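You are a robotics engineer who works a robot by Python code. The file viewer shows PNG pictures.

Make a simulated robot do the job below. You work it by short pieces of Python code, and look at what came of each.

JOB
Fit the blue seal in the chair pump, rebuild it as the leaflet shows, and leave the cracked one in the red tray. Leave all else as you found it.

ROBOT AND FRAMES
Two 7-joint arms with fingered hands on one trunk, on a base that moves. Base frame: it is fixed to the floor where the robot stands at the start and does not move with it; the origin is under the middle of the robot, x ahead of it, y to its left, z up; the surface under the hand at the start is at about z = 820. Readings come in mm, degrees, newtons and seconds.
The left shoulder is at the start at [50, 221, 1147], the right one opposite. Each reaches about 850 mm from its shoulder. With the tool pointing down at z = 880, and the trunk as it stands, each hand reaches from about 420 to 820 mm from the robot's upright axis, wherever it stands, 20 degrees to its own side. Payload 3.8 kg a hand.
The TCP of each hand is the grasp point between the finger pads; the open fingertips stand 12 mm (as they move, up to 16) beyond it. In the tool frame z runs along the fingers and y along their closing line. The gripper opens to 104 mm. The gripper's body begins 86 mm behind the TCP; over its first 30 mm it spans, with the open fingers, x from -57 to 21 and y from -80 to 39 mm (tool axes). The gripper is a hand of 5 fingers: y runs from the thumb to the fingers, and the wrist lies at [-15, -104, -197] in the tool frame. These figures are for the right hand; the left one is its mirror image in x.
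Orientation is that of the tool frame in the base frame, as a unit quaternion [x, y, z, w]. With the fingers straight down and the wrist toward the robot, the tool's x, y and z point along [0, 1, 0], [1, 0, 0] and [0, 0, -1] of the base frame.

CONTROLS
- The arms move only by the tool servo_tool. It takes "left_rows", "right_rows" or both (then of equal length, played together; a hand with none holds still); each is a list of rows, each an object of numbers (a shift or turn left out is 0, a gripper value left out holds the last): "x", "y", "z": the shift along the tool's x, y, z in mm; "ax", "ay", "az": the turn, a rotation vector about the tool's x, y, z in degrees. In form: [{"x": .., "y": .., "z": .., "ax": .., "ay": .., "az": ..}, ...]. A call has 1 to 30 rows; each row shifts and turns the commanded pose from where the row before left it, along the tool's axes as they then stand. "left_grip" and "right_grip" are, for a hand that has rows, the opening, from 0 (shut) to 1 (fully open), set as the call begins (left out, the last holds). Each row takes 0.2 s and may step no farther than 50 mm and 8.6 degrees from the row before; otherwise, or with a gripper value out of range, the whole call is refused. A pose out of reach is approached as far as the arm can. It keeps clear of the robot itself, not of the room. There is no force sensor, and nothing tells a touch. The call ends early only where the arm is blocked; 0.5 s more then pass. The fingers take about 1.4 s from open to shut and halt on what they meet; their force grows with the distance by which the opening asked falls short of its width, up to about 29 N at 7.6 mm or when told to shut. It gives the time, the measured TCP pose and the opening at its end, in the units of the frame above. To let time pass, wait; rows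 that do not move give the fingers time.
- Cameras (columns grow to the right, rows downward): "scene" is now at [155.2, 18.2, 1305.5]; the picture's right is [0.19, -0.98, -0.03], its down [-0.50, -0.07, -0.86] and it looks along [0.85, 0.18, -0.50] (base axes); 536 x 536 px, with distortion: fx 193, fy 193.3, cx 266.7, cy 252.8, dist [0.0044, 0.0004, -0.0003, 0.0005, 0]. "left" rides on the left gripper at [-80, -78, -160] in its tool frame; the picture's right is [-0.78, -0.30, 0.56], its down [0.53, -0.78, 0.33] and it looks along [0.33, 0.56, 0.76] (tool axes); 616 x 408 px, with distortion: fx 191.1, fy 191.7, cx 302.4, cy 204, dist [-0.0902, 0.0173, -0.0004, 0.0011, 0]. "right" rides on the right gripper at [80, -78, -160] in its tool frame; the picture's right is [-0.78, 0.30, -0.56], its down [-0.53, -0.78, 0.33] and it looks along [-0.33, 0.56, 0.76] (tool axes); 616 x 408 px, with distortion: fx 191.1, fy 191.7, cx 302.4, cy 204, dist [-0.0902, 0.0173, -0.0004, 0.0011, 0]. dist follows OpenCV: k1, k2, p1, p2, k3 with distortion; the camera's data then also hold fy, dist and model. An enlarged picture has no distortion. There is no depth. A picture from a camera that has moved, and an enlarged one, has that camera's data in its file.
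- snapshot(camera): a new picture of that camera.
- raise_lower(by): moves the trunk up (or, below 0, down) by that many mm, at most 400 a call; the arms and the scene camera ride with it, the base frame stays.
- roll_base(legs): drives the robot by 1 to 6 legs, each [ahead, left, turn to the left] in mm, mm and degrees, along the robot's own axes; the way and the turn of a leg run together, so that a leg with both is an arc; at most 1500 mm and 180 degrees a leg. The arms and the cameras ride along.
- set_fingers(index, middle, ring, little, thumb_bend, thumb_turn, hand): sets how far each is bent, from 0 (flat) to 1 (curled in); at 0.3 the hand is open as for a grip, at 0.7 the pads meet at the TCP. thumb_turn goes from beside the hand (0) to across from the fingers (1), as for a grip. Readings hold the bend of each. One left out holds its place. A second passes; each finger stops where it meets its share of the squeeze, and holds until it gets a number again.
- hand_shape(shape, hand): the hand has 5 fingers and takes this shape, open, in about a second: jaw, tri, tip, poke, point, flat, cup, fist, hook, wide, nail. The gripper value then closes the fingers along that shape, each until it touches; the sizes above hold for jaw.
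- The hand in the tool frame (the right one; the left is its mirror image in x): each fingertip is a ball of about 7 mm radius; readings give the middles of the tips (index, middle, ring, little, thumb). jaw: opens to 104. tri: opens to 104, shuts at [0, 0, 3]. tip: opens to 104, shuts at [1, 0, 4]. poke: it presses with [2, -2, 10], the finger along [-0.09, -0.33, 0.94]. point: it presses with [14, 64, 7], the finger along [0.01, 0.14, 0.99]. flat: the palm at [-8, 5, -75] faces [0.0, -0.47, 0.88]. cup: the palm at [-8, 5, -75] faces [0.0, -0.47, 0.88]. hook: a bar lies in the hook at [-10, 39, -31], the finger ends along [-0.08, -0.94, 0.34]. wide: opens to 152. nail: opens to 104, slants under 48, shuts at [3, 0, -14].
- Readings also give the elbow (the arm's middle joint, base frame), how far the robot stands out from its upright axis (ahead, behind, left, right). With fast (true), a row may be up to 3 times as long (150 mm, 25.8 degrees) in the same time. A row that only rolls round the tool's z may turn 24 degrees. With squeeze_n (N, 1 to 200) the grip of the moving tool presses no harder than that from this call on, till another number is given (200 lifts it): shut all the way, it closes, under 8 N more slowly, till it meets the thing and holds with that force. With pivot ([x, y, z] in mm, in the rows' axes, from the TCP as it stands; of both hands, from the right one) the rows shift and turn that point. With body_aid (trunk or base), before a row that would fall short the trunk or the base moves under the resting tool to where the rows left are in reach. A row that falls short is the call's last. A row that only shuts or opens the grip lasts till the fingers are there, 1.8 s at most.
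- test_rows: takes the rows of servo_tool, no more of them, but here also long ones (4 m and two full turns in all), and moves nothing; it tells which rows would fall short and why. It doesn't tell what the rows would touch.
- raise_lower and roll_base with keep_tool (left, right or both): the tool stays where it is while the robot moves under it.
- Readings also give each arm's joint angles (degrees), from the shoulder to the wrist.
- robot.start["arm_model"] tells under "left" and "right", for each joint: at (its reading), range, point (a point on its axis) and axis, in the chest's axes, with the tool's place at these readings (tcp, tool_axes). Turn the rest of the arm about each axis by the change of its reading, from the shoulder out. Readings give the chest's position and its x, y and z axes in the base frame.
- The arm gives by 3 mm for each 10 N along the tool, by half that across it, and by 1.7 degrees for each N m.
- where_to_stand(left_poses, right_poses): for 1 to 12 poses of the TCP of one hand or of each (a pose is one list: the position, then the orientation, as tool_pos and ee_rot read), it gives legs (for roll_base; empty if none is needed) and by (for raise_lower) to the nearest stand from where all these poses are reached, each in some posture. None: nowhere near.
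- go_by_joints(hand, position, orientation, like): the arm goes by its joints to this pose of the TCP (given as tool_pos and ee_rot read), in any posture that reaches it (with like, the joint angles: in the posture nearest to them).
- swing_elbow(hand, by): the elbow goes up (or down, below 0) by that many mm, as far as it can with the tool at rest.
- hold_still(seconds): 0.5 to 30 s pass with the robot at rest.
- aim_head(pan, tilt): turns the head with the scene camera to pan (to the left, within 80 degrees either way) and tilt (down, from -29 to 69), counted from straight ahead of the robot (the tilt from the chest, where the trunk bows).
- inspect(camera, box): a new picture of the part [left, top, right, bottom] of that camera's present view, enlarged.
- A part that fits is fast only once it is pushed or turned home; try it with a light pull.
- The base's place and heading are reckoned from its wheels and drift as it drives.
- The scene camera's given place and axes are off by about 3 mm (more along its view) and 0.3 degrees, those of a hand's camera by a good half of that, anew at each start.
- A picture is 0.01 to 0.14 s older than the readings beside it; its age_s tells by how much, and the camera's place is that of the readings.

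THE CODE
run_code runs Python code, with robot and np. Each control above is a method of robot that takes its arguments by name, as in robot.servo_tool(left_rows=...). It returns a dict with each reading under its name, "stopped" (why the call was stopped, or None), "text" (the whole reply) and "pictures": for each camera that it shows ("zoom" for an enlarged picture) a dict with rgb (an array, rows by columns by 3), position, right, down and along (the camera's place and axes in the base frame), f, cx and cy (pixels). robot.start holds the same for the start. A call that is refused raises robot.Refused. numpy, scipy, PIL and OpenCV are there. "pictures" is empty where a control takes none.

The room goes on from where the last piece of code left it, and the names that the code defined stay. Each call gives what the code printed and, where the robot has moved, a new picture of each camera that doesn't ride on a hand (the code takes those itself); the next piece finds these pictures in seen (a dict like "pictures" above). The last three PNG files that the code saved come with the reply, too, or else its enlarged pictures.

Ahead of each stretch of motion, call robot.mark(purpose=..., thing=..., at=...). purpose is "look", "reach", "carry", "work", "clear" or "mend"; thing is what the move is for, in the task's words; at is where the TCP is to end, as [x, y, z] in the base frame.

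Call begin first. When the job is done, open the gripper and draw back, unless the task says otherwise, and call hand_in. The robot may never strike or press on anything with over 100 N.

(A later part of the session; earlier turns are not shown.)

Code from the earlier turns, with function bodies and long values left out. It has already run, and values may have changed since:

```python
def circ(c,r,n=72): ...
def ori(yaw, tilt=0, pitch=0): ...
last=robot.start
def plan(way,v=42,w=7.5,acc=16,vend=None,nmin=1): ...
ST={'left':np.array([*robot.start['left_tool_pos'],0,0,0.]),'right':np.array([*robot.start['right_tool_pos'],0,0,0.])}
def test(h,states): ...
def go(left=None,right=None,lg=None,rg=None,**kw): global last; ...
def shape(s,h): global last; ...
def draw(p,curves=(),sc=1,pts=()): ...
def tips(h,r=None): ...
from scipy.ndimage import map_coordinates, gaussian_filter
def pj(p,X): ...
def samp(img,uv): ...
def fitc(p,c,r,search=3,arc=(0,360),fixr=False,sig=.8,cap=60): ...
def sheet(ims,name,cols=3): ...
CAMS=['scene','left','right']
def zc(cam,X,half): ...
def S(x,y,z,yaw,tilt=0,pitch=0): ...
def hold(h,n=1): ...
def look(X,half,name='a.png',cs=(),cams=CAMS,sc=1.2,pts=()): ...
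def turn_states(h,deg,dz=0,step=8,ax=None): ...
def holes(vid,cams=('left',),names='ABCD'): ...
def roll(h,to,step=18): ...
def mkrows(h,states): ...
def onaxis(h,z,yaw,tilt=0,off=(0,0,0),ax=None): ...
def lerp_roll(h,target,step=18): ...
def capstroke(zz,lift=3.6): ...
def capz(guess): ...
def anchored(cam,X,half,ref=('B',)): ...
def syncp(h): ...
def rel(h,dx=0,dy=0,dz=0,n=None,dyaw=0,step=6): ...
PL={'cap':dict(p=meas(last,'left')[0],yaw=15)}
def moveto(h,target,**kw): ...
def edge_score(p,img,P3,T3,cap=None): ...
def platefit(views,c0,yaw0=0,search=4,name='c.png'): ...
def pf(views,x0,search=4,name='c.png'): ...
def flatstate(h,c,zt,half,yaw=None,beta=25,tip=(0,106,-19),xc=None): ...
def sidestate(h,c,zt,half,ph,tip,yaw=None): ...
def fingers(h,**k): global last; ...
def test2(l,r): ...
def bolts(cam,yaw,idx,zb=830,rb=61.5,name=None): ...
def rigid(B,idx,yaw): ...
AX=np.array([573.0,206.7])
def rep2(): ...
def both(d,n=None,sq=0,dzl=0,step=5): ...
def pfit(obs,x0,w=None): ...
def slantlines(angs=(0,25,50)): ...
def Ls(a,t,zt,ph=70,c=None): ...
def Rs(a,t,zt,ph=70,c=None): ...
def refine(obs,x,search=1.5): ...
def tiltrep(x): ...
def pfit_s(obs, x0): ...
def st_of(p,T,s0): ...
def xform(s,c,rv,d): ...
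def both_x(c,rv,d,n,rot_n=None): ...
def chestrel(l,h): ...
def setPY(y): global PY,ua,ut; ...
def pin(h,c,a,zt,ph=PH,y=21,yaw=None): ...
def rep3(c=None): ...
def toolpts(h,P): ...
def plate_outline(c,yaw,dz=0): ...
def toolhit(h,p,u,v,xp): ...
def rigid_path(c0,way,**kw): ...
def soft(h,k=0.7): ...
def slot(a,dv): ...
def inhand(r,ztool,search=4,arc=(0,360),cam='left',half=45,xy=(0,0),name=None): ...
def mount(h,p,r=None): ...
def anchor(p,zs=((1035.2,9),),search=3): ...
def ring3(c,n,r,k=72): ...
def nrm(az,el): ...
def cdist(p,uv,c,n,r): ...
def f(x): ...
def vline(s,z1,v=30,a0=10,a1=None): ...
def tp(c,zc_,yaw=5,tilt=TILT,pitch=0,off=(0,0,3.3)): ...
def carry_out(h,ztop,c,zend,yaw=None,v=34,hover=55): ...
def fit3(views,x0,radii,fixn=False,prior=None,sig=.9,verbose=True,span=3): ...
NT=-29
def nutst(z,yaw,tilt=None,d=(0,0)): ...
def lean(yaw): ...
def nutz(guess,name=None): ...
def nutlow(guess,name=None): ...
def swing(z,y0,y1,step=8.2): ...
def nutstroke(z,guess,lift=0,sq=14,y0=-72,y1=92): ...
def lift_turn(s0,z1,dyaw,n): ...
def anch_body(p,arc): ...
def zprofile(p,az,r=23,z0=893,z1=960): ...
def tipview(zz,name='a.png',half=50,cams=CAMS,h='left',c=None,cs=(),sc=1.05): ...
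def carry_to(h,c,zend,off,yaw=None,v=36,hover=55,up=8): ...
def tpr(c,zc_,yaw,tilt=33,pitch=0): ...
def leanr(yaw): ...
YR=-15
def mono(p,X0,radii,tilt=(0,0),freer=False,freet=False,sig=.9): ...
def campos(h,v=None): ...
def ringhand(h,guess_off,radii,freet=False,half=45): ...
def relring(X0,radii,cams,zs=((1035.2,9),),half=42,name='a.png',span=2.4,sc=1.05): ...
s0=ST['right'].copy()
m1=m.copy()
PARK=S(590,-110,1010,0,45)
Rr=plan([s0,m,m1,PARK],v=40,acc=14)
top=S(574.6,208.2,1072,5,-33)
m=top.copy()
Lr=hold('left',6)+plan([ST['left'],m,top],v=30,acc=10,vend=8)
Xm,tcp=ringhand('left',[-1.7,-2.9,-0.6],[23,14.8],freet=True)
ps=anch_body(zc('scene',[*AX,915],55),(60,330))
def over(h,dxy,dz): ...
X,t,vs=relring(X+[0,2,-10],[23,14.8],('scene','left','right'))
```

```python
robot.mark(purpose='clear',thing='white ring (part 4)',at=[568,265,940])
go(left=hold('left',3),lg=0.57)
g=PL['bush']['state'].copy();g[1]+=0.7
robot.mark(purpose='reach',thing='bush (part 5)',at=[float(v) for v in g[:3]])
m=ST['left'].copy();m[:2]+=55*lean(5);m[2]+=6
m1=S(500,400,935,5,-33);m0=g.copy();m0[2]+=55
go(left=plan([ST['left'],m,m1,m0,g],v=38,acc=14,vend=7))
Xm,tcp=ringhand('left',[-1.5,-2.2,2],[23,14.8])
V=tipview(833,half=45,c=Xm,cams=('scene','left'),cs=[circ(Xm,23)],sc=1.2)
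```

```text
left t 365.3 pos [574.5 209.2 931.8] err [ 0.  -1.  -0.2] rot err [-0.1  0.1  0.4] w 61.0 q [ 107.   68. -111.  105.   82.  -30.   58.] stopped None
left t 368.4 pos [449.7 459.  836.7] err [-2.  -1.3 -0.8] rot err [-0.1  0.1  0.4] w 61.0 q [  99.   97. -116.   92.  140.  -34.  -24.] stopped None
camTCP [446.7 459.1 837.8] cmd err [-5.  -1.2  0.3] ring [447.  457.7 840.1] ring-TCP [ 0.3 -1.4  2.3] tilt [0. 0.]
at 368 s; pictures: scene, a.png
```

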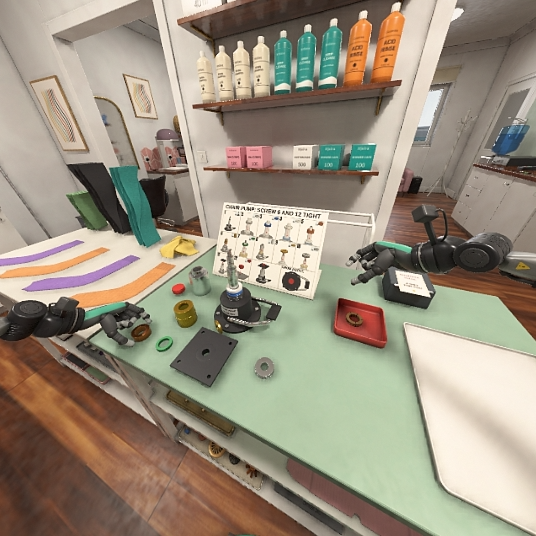

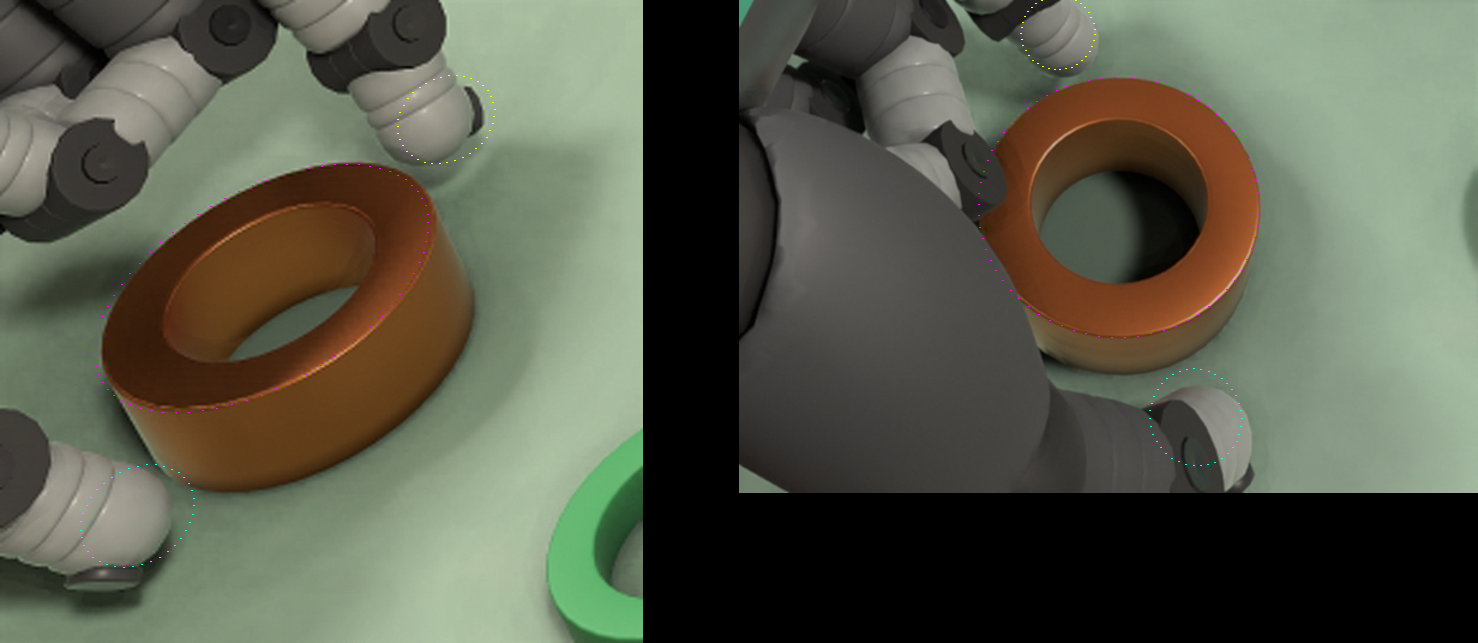

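```python
s=ST['left']+[1.5,0.7,0,0,0,0]
go(left=[s]*4,lg=0,squeeze_n=9)
Xm,tcp=ringhand('left',[-1.5,-2.2,2],[23,14.8],freet=True);off=Xm-tcp
assert abs(off[1]+2.2)<1.3 and last['left_gripper_width']>38
def carry_in(h,top,v=40,rise=70):
    s0=ST[h].copy();m0=s0.copy();m0[2]+=rise
    m1=s0+(top-s0)*.35;m1[2]=s0[2]+.78*(top[2]-s0[2])
    m2=s0+(top-s0)*.82;m2[2]=top[2]+12
    return plan([s0,m0,m1,m2,top],v=v,acc=11,vend=9)
robot.mark(purpose='carry',thing='bush (part 5)',at=[574,209,951])
top=S(574.3,210.3,1082,5,-33)
go(left=carry_in('left',top))
Xm,tcp=ringhand('left',off,[23,14.8],freet=True)
assert np.linalg.norm(Xm[:2]-AX)<4 and last['left_gripper_width']>37
go(left=vline(ST['left'],1022.5,v=18,a0=8,a1=6))
X,t,vs=relring(np.r_[AX,1024.5],[23,14.8],('scene','left','right'),span=3)
```

```text
left t 369.6 pos [452.9 459.5 837.9] err [-0.3 -1.5  0.4] rot err [-0.2  0.1  0.4] w 40.5 q [  99.   97. -116.   92.  140.  -34.  -24.] stopped None
camTCP [451.7 459.4 837. ] cmd err [-1.6 -1.6 -0.5] ring [448.7 458.1 838.7] ring-TCP [-3.  -1.3  1.8] tilt [-0.   1.1]
left t 373.1 pos [ 574.5  210.5 1081.9] err [ 0.2  0.2 -0.1] rot err [-0.2  0.1  0.4] w 37.0 q [108.  69. -87. 104.  92. -53.  54.] stopped None
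camTCP [ 573.7  208.5 1081.7] cmd err [-0.6 -1.8 -0.3] ring [ 571.4  207.1 1082.6] ring-TCP [-2.2 -1.4  0.9] tilt [0.9 0.8]
Traceback (most recent call last):
  File "code133", line 14, in <module>
    assert np.linalg.norm(Xm[:2]-AX)<4 and last['left_gripper_width']>37
           ^^^^^^^^^^^^^^^^^^^^^^^^^^^^^^^^^^^^^^^^^^^^^^^^^^^^^^^^^^^^^
AssertionError
at 373 s; pictures: scene, 1104_zoom.png, 1108_zoom.png
```

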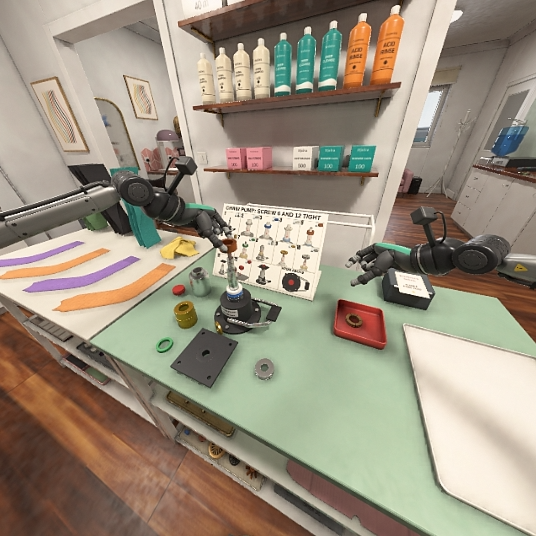

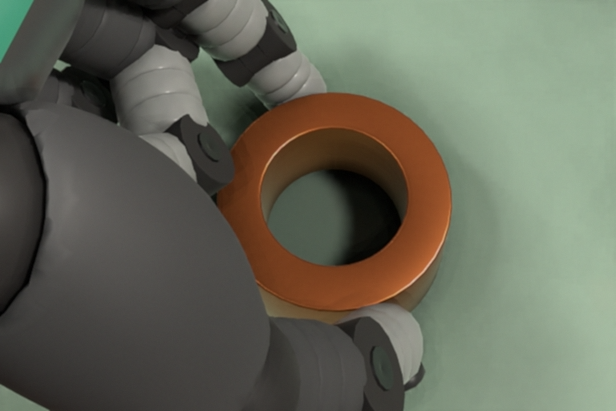

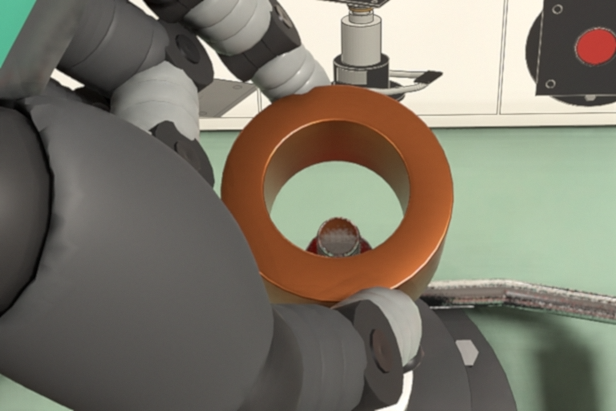

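```python
s=ST['left'].copy();s[0]+=0.8
go(left=vline(s,1023,v=18,a0=8,a1=6))
X,t,vs=relring(np.r_[AX,1024],[23,14.8],('scene','left','right'),span=3)
```

```text
left t 374.6 pos [ 575.4  209.4 1023.5] err [ 0.3 -0.9  0.5] rot err [-0.1  0.1  0.4] w 37.1 q [101.  70. -89. 106.  87. -46.  54.] stopped None
ring [ 573.4  206.4 1024.9] off [ 0.4 -0.3] tilt [-0.   0.9]
at 375 s; pictures: scene, a.png
```

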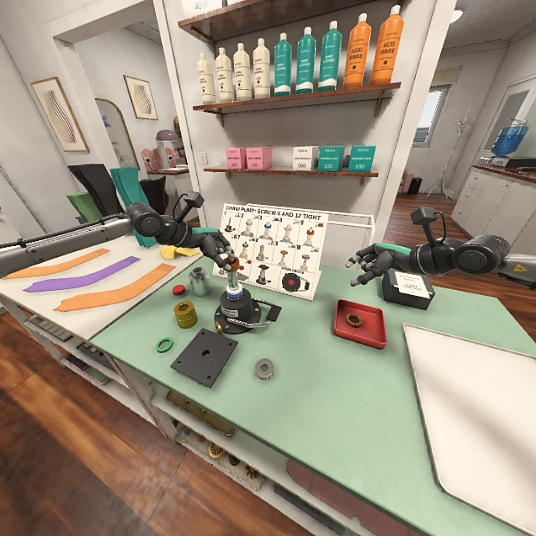

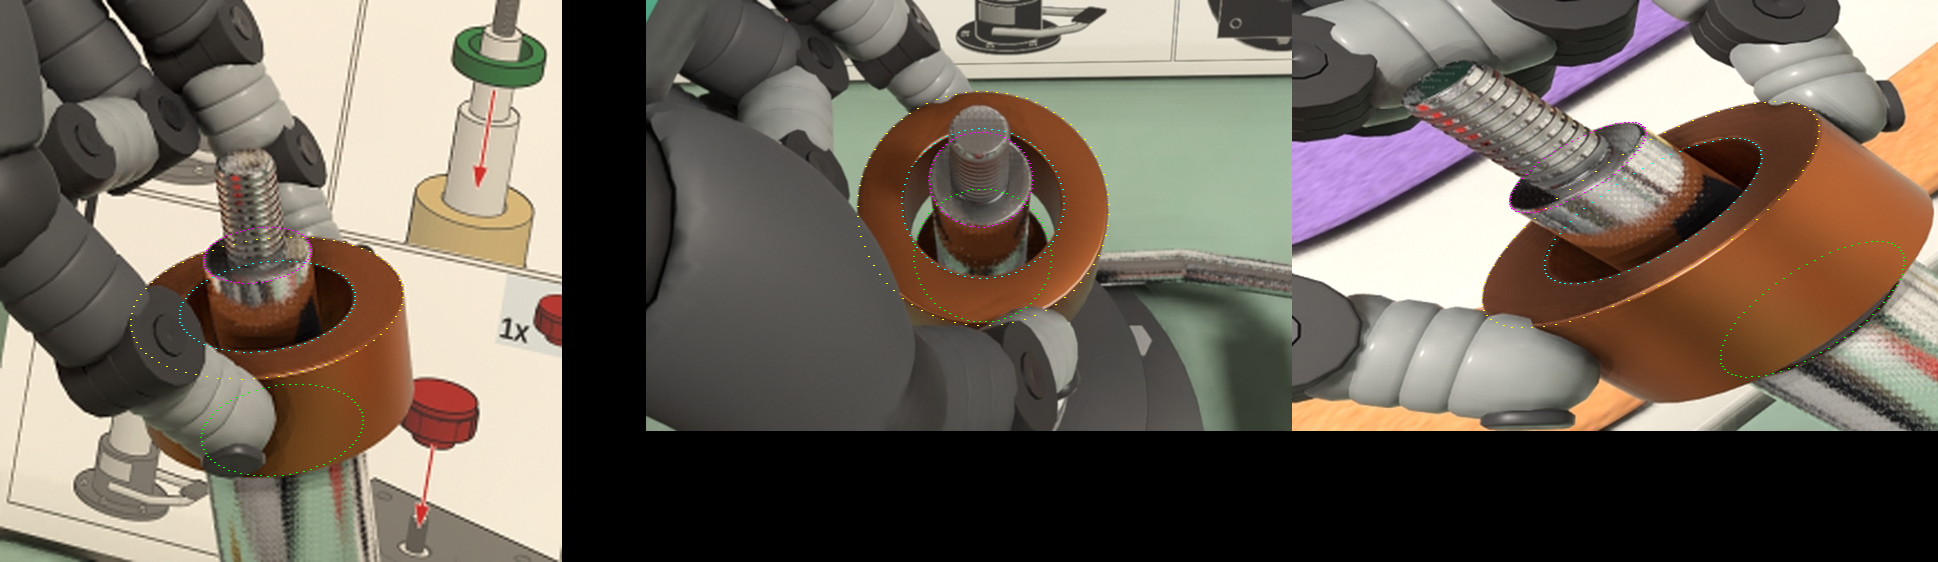

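```python
go(left=over('left',(-0.2,0.3),11))
X,t,vs=relring(X+[0,0,-11],[23,14.8],('scene','left','right'))
assert X[2]<1015.5 and np.abs(t).max()<3
go(left=vline(ST['left'],ST['left'][2]-(X[2]-952.6)-0.5,v=13,a0=6,a1=3))
V=look([*AX,938],45,'b.png',cs=[circ([*AX,952.6],23)],sc=1.05)
```

```text
left t 375.8 pos [ 575.4  210.3 1011.5] err [ 0.5 -0.3 -0.5] rot err [-0.2  0.1  0.4] w 38.0 q [100.  70. -89. 106.  86. -45.  54.] stopped None
ring [ 573.1  207.5 1013.5] off [0.1 0.8] tilt [-1.   1.5]
left t 377.6 pos [576.8 208.7 950.8] err [ 1.9 -1.9  0.2] rot err [-0.2 -0.1  0.4] w 38.3 q [ 94.  70. -91. 106.  81. -37.  56.] stopped None
at 378 s; pictures: scene, a.png, b.png
```

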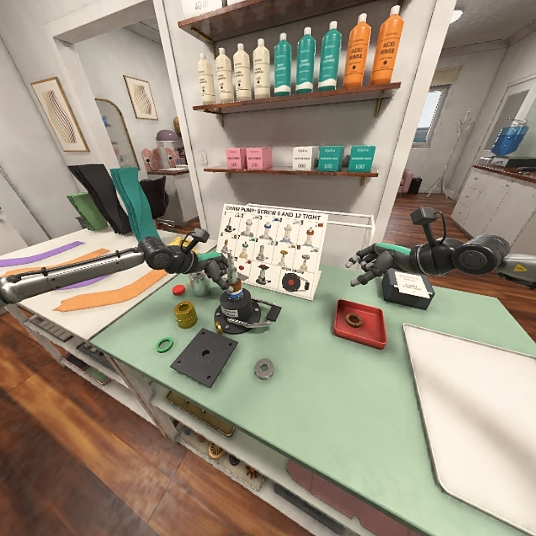

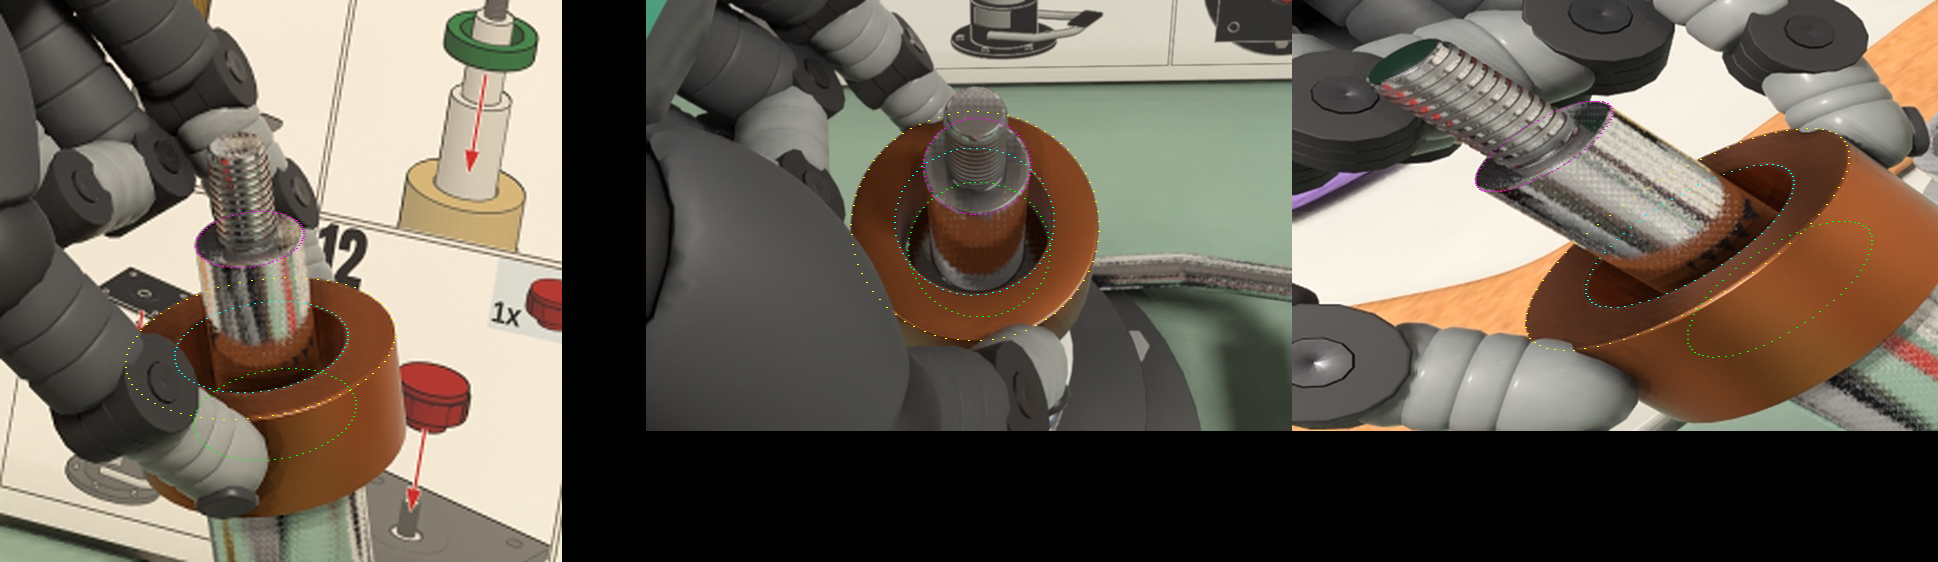

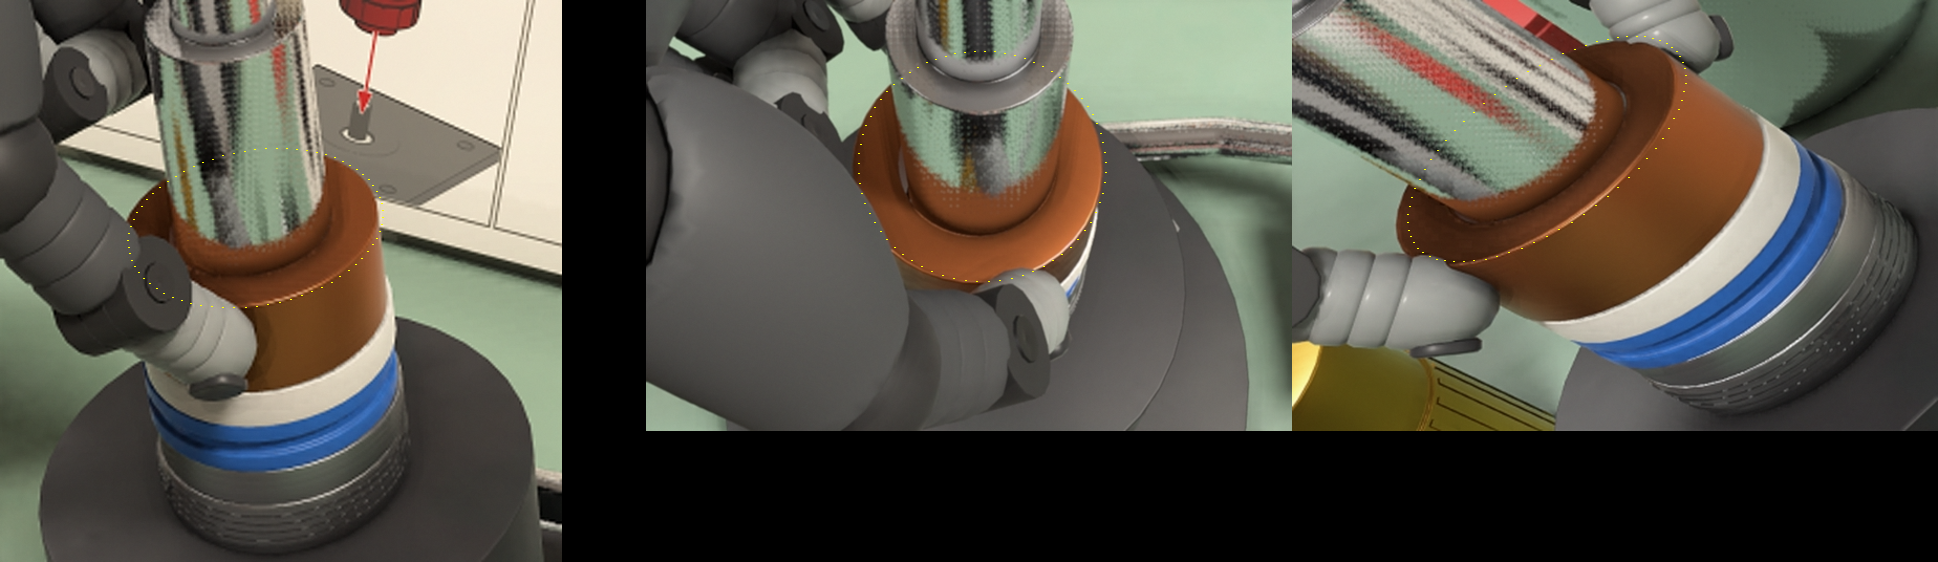

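```python
robot.mark(purpose='clear',thing='bush (part 5)',at=[548,315,945])
go(left=hold('left',3),lg=0.57)
m=ST['left'].copy();m[:2]+=50*lean(5);m[2]+=2
e=S(540,322,940,5,-30)
go(left=plan([ST['left'],m,e],v=36,acc=14))
g=PL['nut']['state'].copy();g[1]-=0.3
robot.mark(purpose='reach',thing='gland nut (part 6)',at=[float(v) for v in g[:3]])
shape('tri','left')
m=g.copy();m[2]+=40
go(left=plan([ST['left'],m,g],v=28,acc=12,vend=7),lg=0.68)
Xm,tcp=ringhand('left',[-1.3,-0.5,9],[27.3,14.9],half=50)
t=tips('left')[[0,1,4]];print(t-Xm)
V=tipview(868,half=55,c=Xm,cams=('scene','left'),cs=[circ(Xm,27.3)],sc=1.2)
ps=anch_body(zc('scene',[*AX,930],55),(60,330));print(zprofile(ps,range(185,225,2),z0=903,z1=957));draw(ps,sc=1.2).save('b.png')
```

```text
left t 379.6 pos [575.1 211.3 949. ] err [ 0.2  0.7 -1.6] rot err [-0.1 -0.1  0.3] w 59.9 q [ 93.  70. -92. 105.  81. -37.  55.] stopped None
left t 381.2 pos [541.5 319.9 938.7] err [ 1.5 -2.1 -1.3] rot err [-0.1  0.1  0.2] w 60.0 q [ 90.  84. -88. 104.  97. -38.  31.] stopped None
tri [[-8.5, 58.7, 2.7], [9.3, 54.9, 4.6], [24.4, -6.7, -54.5], [35.7, -8.3, -61.5], [-0.1, -59.7, 2.3]] [0.3, 0.33, 0.95, 0.96, 0.3, 0.98] 103.1
left t 383.9 pos [520.9 355.4 869.5] err [-1.  -1.1 -0.5] rot err [-0.1  0.3  0.2] w 73.9 q [ 82.  86. -92. 101. 103. -29.  18.] stopped None
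camTCP [520.3 355.5 869.2] cmd err [-1.6 -1.  -0.8] ring [519.2 354.  881.1] ring-TCP [-1.1 -1.5 11.8] tilt [0. 0.]
[[ 45.1  -3.7 -11.3]
 [ 43.1  11.8 -19.5]
 [-41.6  -3.5 -14.5]]
anchor [-0.1  0.3  0. ]
[(np.float64(904.8), np.float64(15.5)), (np.float64(905.6), np.float64(17.5)), (np.float64(906.5), np.float64(1.2)), (np.float64(913.1), np.float64(12.3)), (np.float64(913.9), np.float64(13.1)), (np.float64(917.1), np.float64(7.5)), (np.float64(917.9), np.float64(2.0)), (np.float64(918.9), np.float64(8.3)), (np.float64(919.9), np.float64(5.7)), (np.float64(920.9), np.float64(7.8)), (np.float64(924.3), np.float64(20.5)), (np.float64(931.5), np.float64(6.8)), (np.float64(932.5), np.float64(33.9)), (np.float64(952.1), np.float64(14.1)), (np.float64(952.9), np.float64(9.7))]
at 384 s; pictures: scene, a.png, b.png
```

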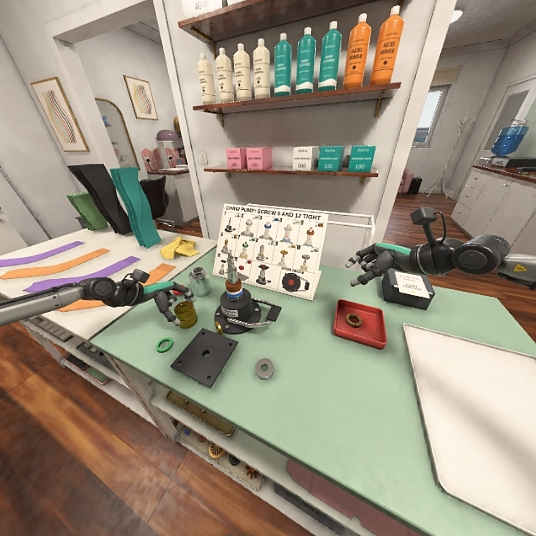

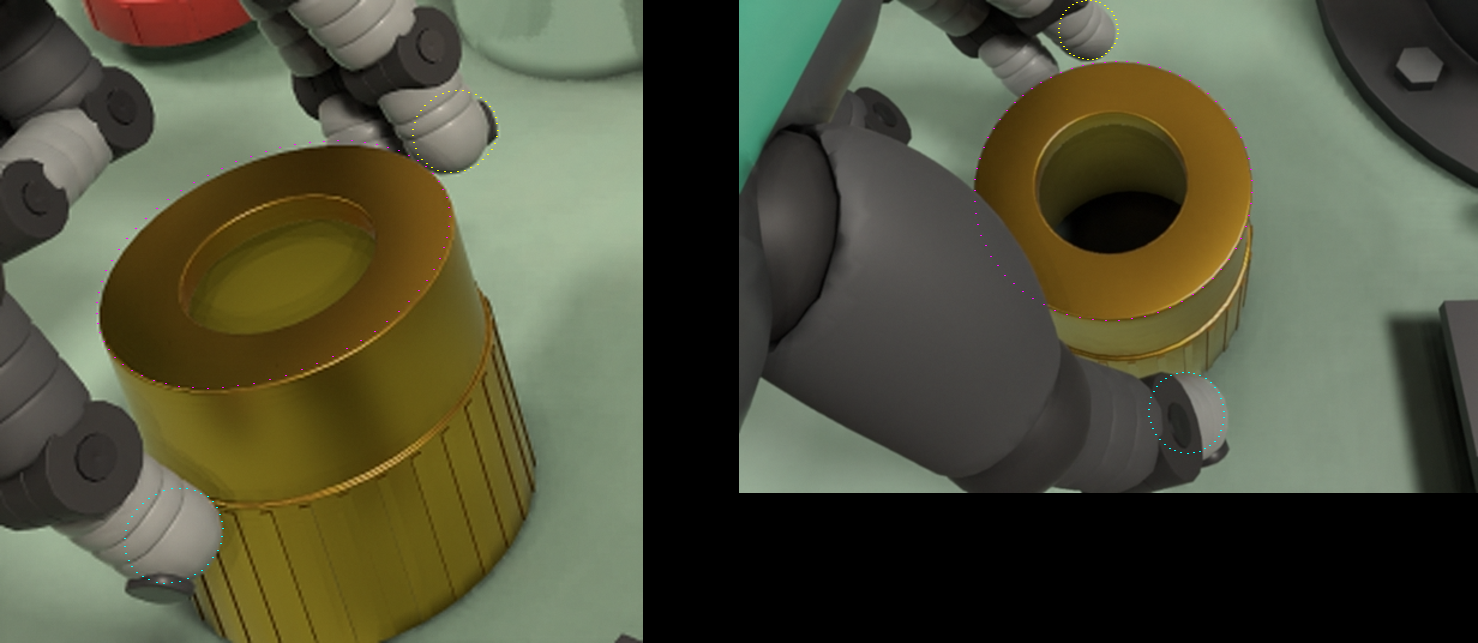

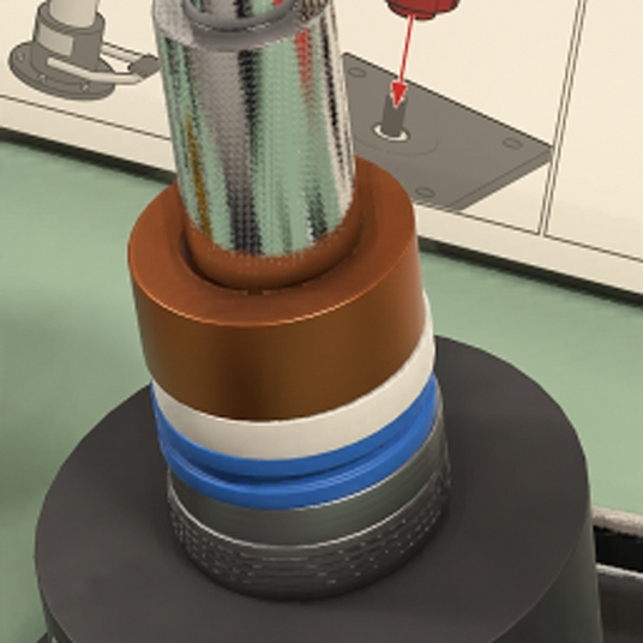

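```python
go(left=hold('left',4),lg=0,squeeze_n=14)
Xm,tcp=ringhand('left',[-1.1,-1.5,11.8],[27.3,14.9],half=50,freet=True)
T=ori(*ST['left'][3:6]);NOF=T.T@(Xm-tcp);print('nut top in tool',NOF)
robot.mark(purpose='carry',thing='gland nut (part 6)',at=[572,207,955])
top=onaxis('left',1128,62,NT,NOF);top[:2]+=[-0.3,0.8]
s0=ST['left'].copy();m0=s0.copy();m0[2]+=70;m0[3]=8
m1=s0+(top-s0)*.3;m1[2]=1075;m1[3]=30
m2=s0+(top-s0)*.8;m2[2]=top[2]+12;m2[3]=52
st=plan([s0,m0,m1,m2,top],v=36,acc=11,vend=9);print(test('left',st),len(st))
go(left=st)
Xm,tcp=ringhand('left',ori(*ST['left'][3:6])@NOF,[27.3,14.9],half=50,freet=True)
V=look([*AX,1090],60,'a.png',cs=[circ(Xm,27.3),circ(Xm-[0,0,63.2],27.6),circ([*AX,1035.2],9)],sc=1.05)
```

```text
left t 386.2 pos [521.1 355.5 869.5] err [-0.8 -1.  -0.5] rot err [-0.1  0.3  0.4] w 46.6 q [ 82.  86. -92. 101. 103. -29.  19.] stopped None
camTCP [520.3 355.5 869.1] cmd err [-1.6 -1.  -0.9] ring [518.4 354.1 881.4] ring-TCP [-1.8 -1.4 12.3] tilt [-0.1  0.5]
nut top in tool [ -7.   -1.9 -10.2]
every row is in reach 14
left t 389.4 pos [ 573.3  210.7 1115.3] err [ 0.8  0.9 -0.4] rot err [0.  0.1 0.3] w 46.6 q [ 105.   51.  -77.  110.   54. -102.  122.] stopped None
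camTCP [ 570.9  209.2 1115.3] cmd err [-1.7 -0.6 -0.4] ring [ 571.   206.2 1127.3] ring-TCP [ 0.1 -3.  11.9] tilt [-1.  -0.8]
at 389 s; pictures: scene, a.png
```

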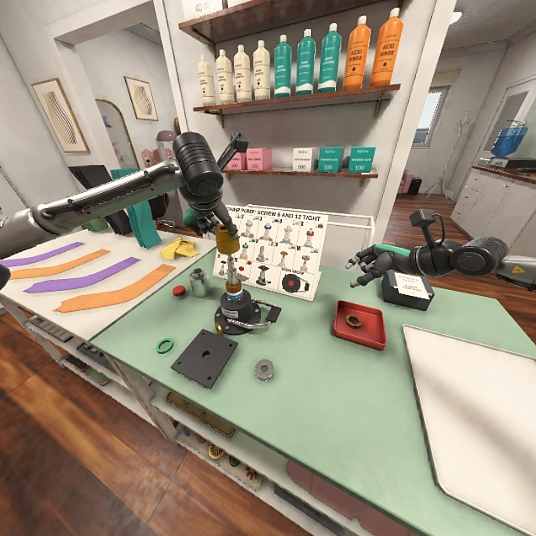

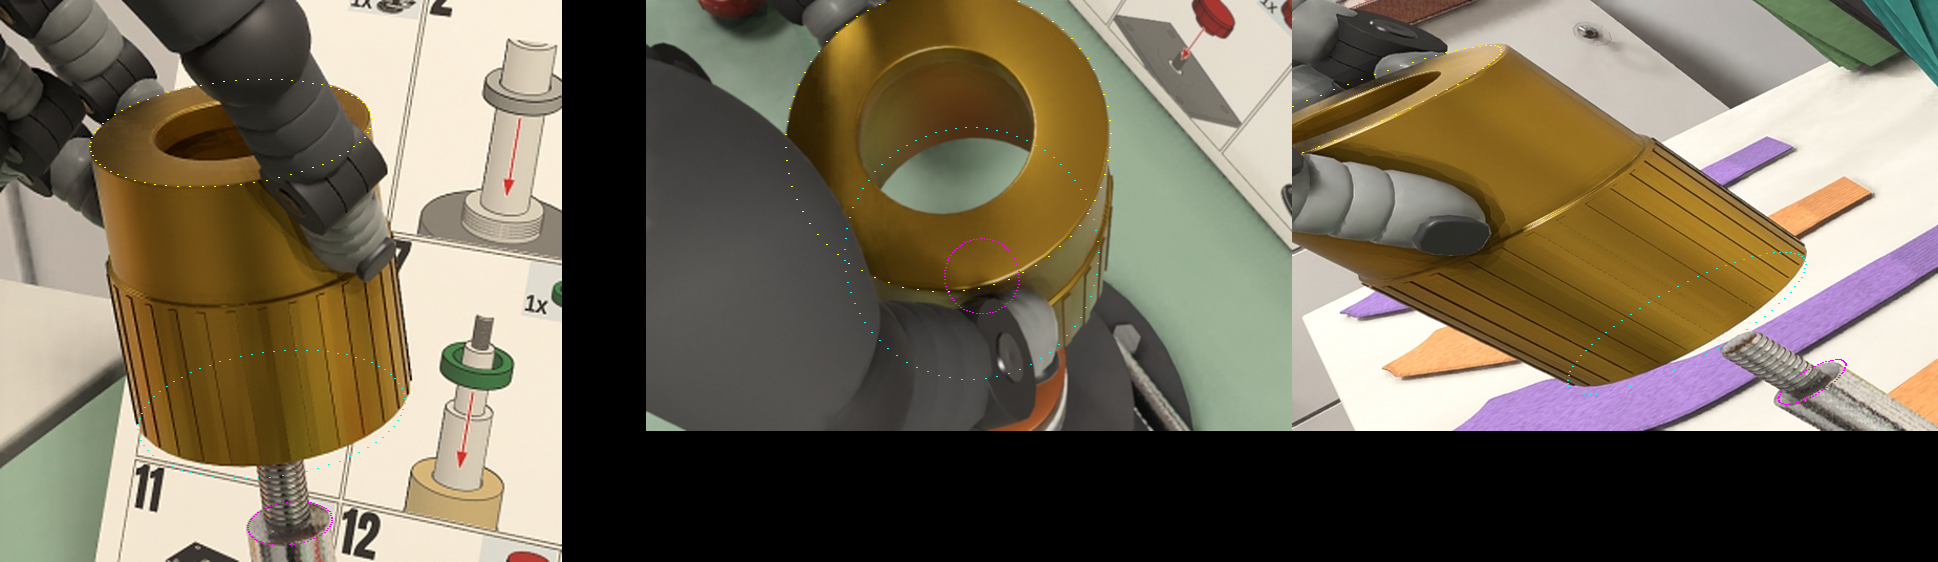

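```python
e=onaxis('left',1022,88,NT,NOF);e[:2]+=[0.6,0.8]
s0=ST['left'].copy();n=8
f=np.cumsum([.5,1,1,1,1,1,.8,.4]);f/=f[-1]
st=[]
for k in f:
    s=onaxis('left',1128+(1022-1128)*k,62+26*k,NT,NOF);s[:2]+=np.array([-0.3,0.8])+k*np.array([0.9,0]);st.append(s)
go(left=st)
def near_arc(p,half=62):
    a=np.degrees(np.arctan2(*(p['position'][:2]-AX)[::-1]));return (a-half,a+half)
def nutpose(ztop,name='a.png',zs=((952.6,23),),L=63.2,rb=27.4,rt=(27.3,14.9),half=62):
    vs={c:zc(c,[*AX,ztop-30],half) for c in CAMS}
    A={}
    for c,v in vs.items():
        c0,_,_=fitc(v,[*AX,893],47,search=3,fixr=True,arc=near_arc(v,100)) if False else (np.r_[AX,893],0,0)
        A[c]=v
    return vs
vs={c:zc(c,[*AX,985],65) for c in CAMS}
sheet([draw(v,[circ([*AX,1022],27.3),circ([*AX,958.8],27.4),circ([*AX,1035.2],9),circ([*AX,913.4],23)],1.05) for v in vs.values()],'a.png',3)
```

```text
left t 391.4 pos [ 572.4  207.9 1010.7] err [-0.1 -1.6  1. ] rot err [0.  0.3 0.1] w 46.2 q [  97.   40.  -85.  104.   48. -114.  151.] stopped None
at 391 s; pictures: scene, a.png
```

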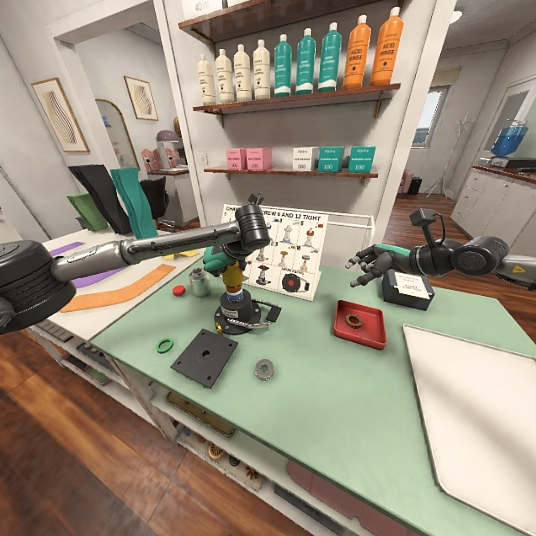

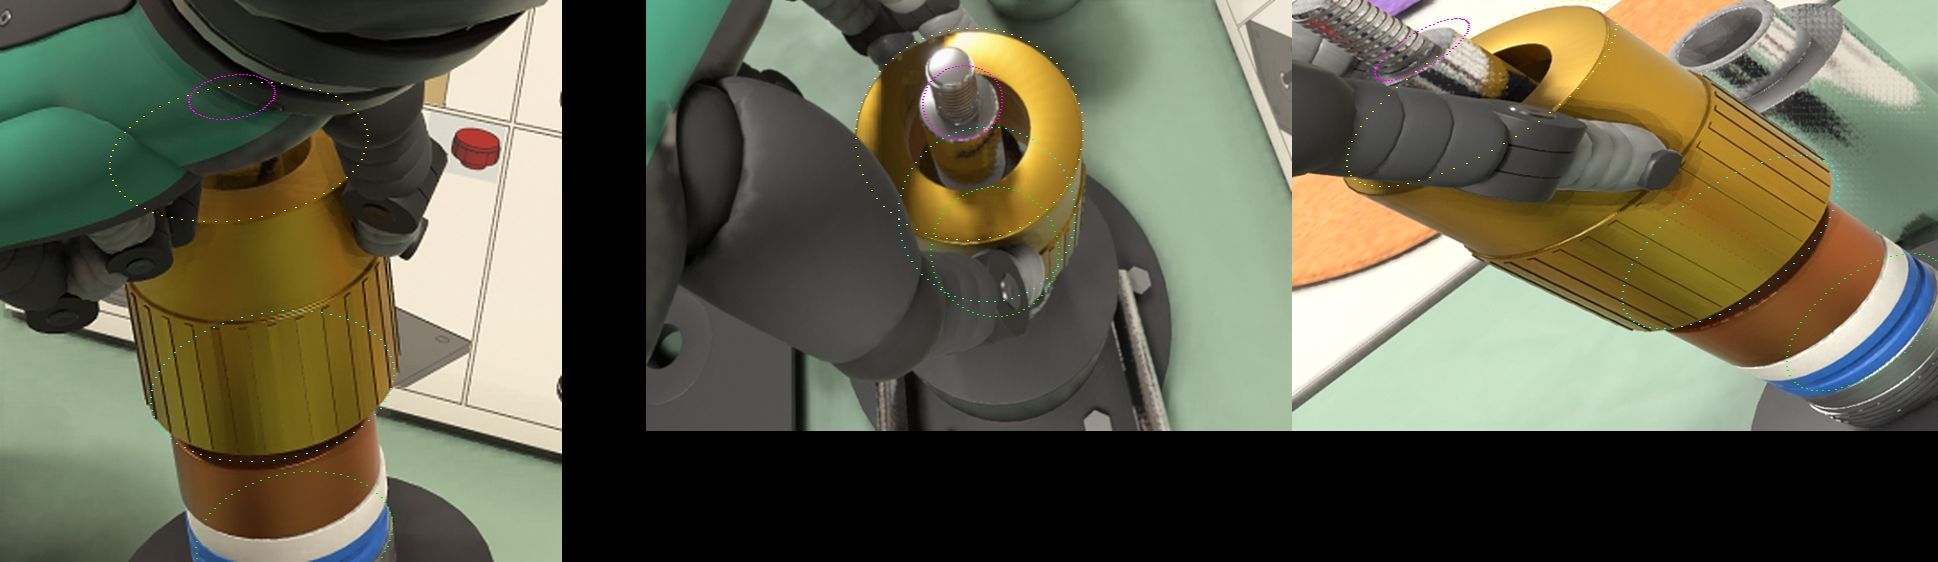

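```python
def sil(p,z0,z1,r,c=None,w=3.0):
    c=AX if c is None else c
    d=c-p['position'][:2];D=np.linalg.norm(d);d/=D;lat=np.array([-d[1],d[0]])
    img=gaussian_filter(p['rgb'].astype(float),(.6,.6,0));out=[]
    for sg in (-1,1):
        ss=np.arange(r-w,r+w,.05);G=0
        for zz in np.linspace(z0,z1,12):
            P=np.c_[c[0]+sg*ss*lat[0],c[1]+sg*ss*lat[1],np.full_like(ss,zz)]
            col=samp(img,pj(p,P));G=G+np.linalg.norm(np.gradient(gaussian_filter(col,(2,0)),axis=0),axis=1)
        out.append(sg*ss[np.argmax(G)])
    return round(np.mean(out),2),round((out[1]-out[0])/2,2),lat.round(2)
def stackrep(cam,items,zc_=950,half=65):
    v=zc(cam,[*AX,zc_],half)
    for nm,z0,z1,r in items: print(cam,nm,sil(v,z0,z1,r))
    return v
it=[('grey',907,912,23),('blue',921,924,23),('white',926,931,23),('bush',936,946,23),('nut low',962,970,28),('nut mid',978,986,28)]
v1=stackrep('scene',it);v2=stackrep('right',it)
v=zc('left',[*AX,1028],45);v,d=anchor(v);Xt,rr,tl=mono(v,[*AX,1022],[27.3,14.9]);print('top',Xt)
print(fitc(v,[*AX,1022.5],14.9,fixr=True)[0])
sheet([draw(v1),draw(v2),draw(v,[circ(Xt,27.3),circ(Xt,14.9),circ([*AX,1035.2],9)])],'a.png',3)
```

```text
scene grey (np.float64(0.15), np.float64(23.45), array([-0.4,  0.9]))
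scene blue (np.float64(0.13), np.float64(23.28), array([-0.4,  0.9]))
scene white (np.float64(0.23), np.float64(23.38), array([-0.4,  0.9]))
scene bush (np.float64(0.93), np.float64(23.23), array([-0.4,  0.9]))
scene nut low (np.float64(-0.7), np.float64(29.0), array([-0.4,  0.9]))
scene nut mid (np.float64(-0.58), np.float64(28.98), array([-0.4,  0.9]))
right grey (np.float64(2.28), np.float64(23.28), array([-1. ,  0.2]))
right blue (np.float64(0.5), np.float64(21.05), array([-1. ,  0.2]))
right white (np.float64(2.45), np.float64(23.05), array([-1. ,  0.2]))
right bush (np.float64(2.75), np.float64(23.05), array([-1. ,  0.2]))
right nut low (np.float64(1.28), np.float64(28.48), array([-1. ,  0.2]))
right nut mid (np.float64(1.58), np.float64(28.53), array([-1. ,  0.2]))
top [ 573.7  206.3 1021.9]
[ 573.8  206.1 1022.5]
at 391 s; pictures: a.png
```

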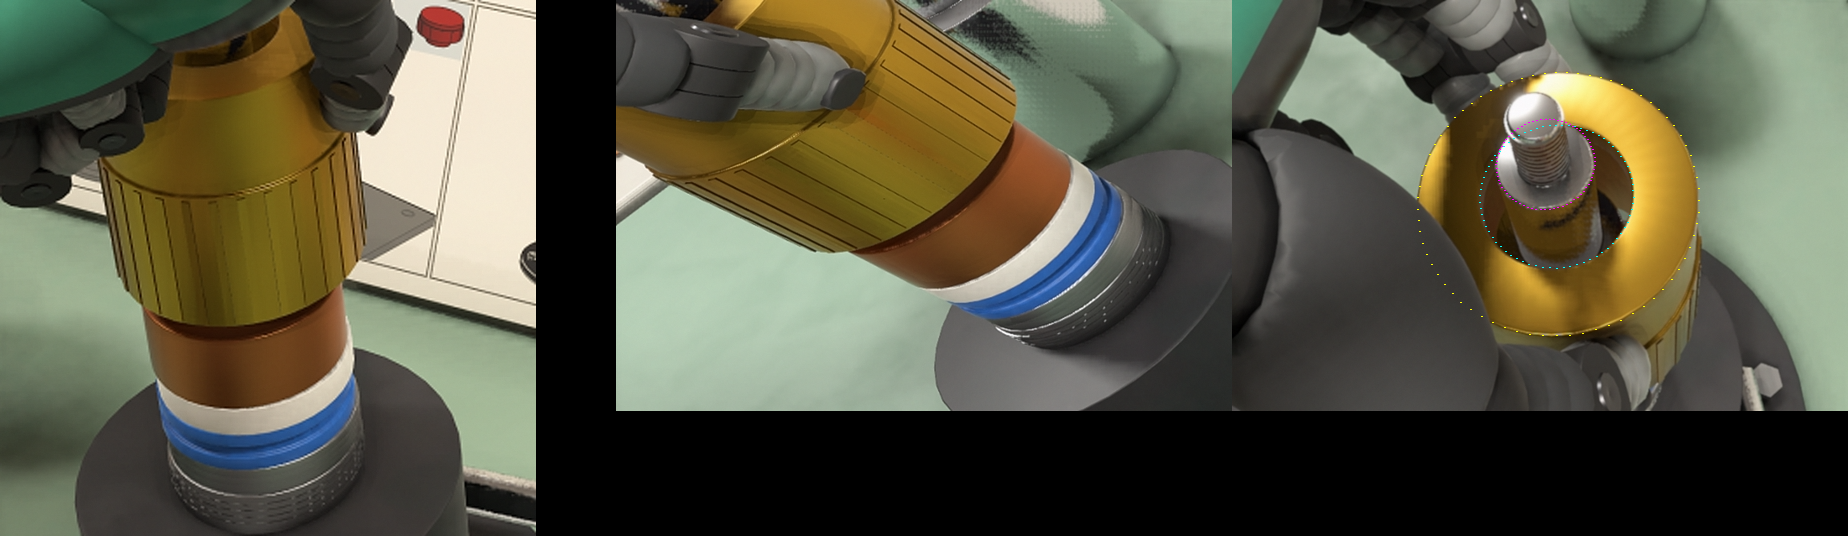

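```python
go(left=over('left',(-1.0,0.85),21))
v=zc('left',[*AX,1015],45);v,d=anchor(v);Xt,rr,tl=mono(v,[*AX,1001.5],[27.3,14.9],freet=True);print('top',Xt,tl)
it=[('grey',907,912,23),('nut low',942,950,28),('nut mid',958,966,28)]
v1=stackrep('scene',it);v2=stackrep('right',it)
sheet([draw(v1,[circ([*AX,938.3],27.6)]),draw(v2,[circ([*AX,938.3],27.6)]),draw(v,[circ(Xt,27.3),circ(Xt,14.9),circ([*AX,1035.2],9)])],'a.png',3)
```

```text
left t 393.7 pos [572.3 208.7 986.9] err [ 0.8 -1.6 -1.8] rot err [0.1 0.3 0.1] w 46.2 q [  95.   41.  -86.  105.   46. -113.  152.] stopped None
top [573.6 207.5 997.5] [1.8 1.3]
scene grey (np.float64(0.13), np.float64(23.53), array([-0.4,  0.9]))
scene nut low (np.float64(0.63), np.float64(28.98), array([-0.4,  0.9]))
scene nut mid (np.float64(0.7), np.float64(29.0), array([-0.4,  0.9]))
right grey (np.float64(2.23), np.float64(23.28), array([-1. ,  0.2]))
right nut low (np.float64(2.0), np.float64(28.4), array([-1. ,  0.2]))
right nut mid (np.float64(2.28), np.float64(28.38), array([-1. ,  0.2]))
at 394 s; pictures: scene, a.png
```

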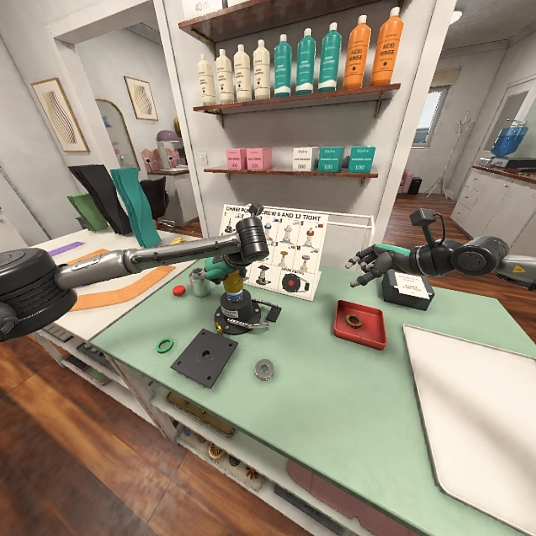

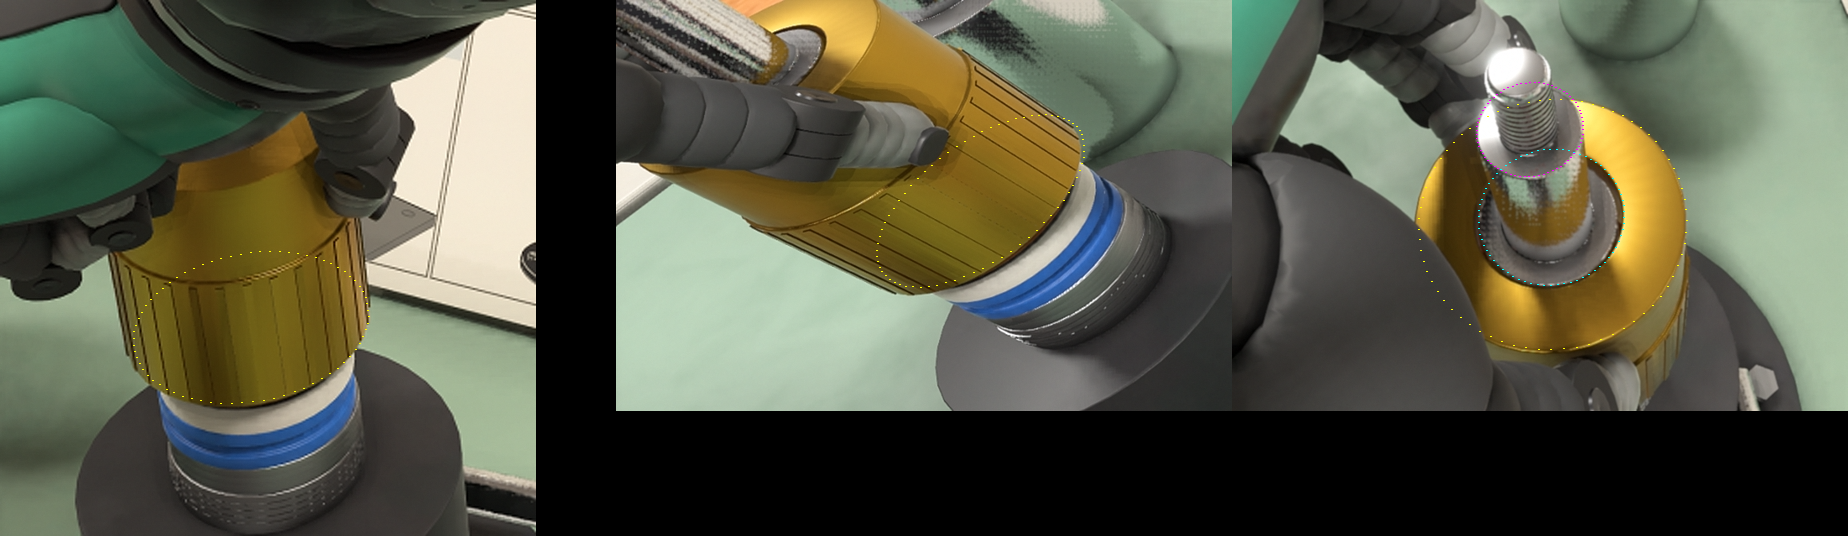

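```python
s=ST['left'].copy();s[1]-=0.3
go(left=vline(s,s[2]-35.6,v=7,a0=4,a1=2.5))
print(nutlow(903,'b.png'))
it=[('nut low',908,916,28),('nut mid',924,932,28)]
v1=stackrep('scene',it,930);v2=stackrep('right',it,930);sheet([draw(v1),draw(v2)],'a.png',2)
print(tips('left')[[0,1,4]])
```

```text
left t 395.5 pos [570.9 207.7 954.4] err [-0.6 -2.3  1.3] rot err [0.1 0.1 0.2] w 46.1 q [  92.   41.  -88.  105.   44. -110.  155.] stopped None
[573.1 206.6 902.9]
scene nut low (np.float64(0.38), np.float64(27.38), array([-0.4,  0.9]))
scene nut mid (np.float64(0.5), np.float64(29.1), array([-0.4,  0.9]))
right nut low (np.float64(2.4), np.float64(27.65), array([-1. ,  0.2]))
right nut mid (np.float64(2.38), np.float64(27.63), array([-1. ,  0.2]))
[[581.8 236.9 954.9]
 [565.1 237.3 946.2]
 [571.6 175.3 951.4]]
at 396 s; pictures: scene, b.png, a.png
```

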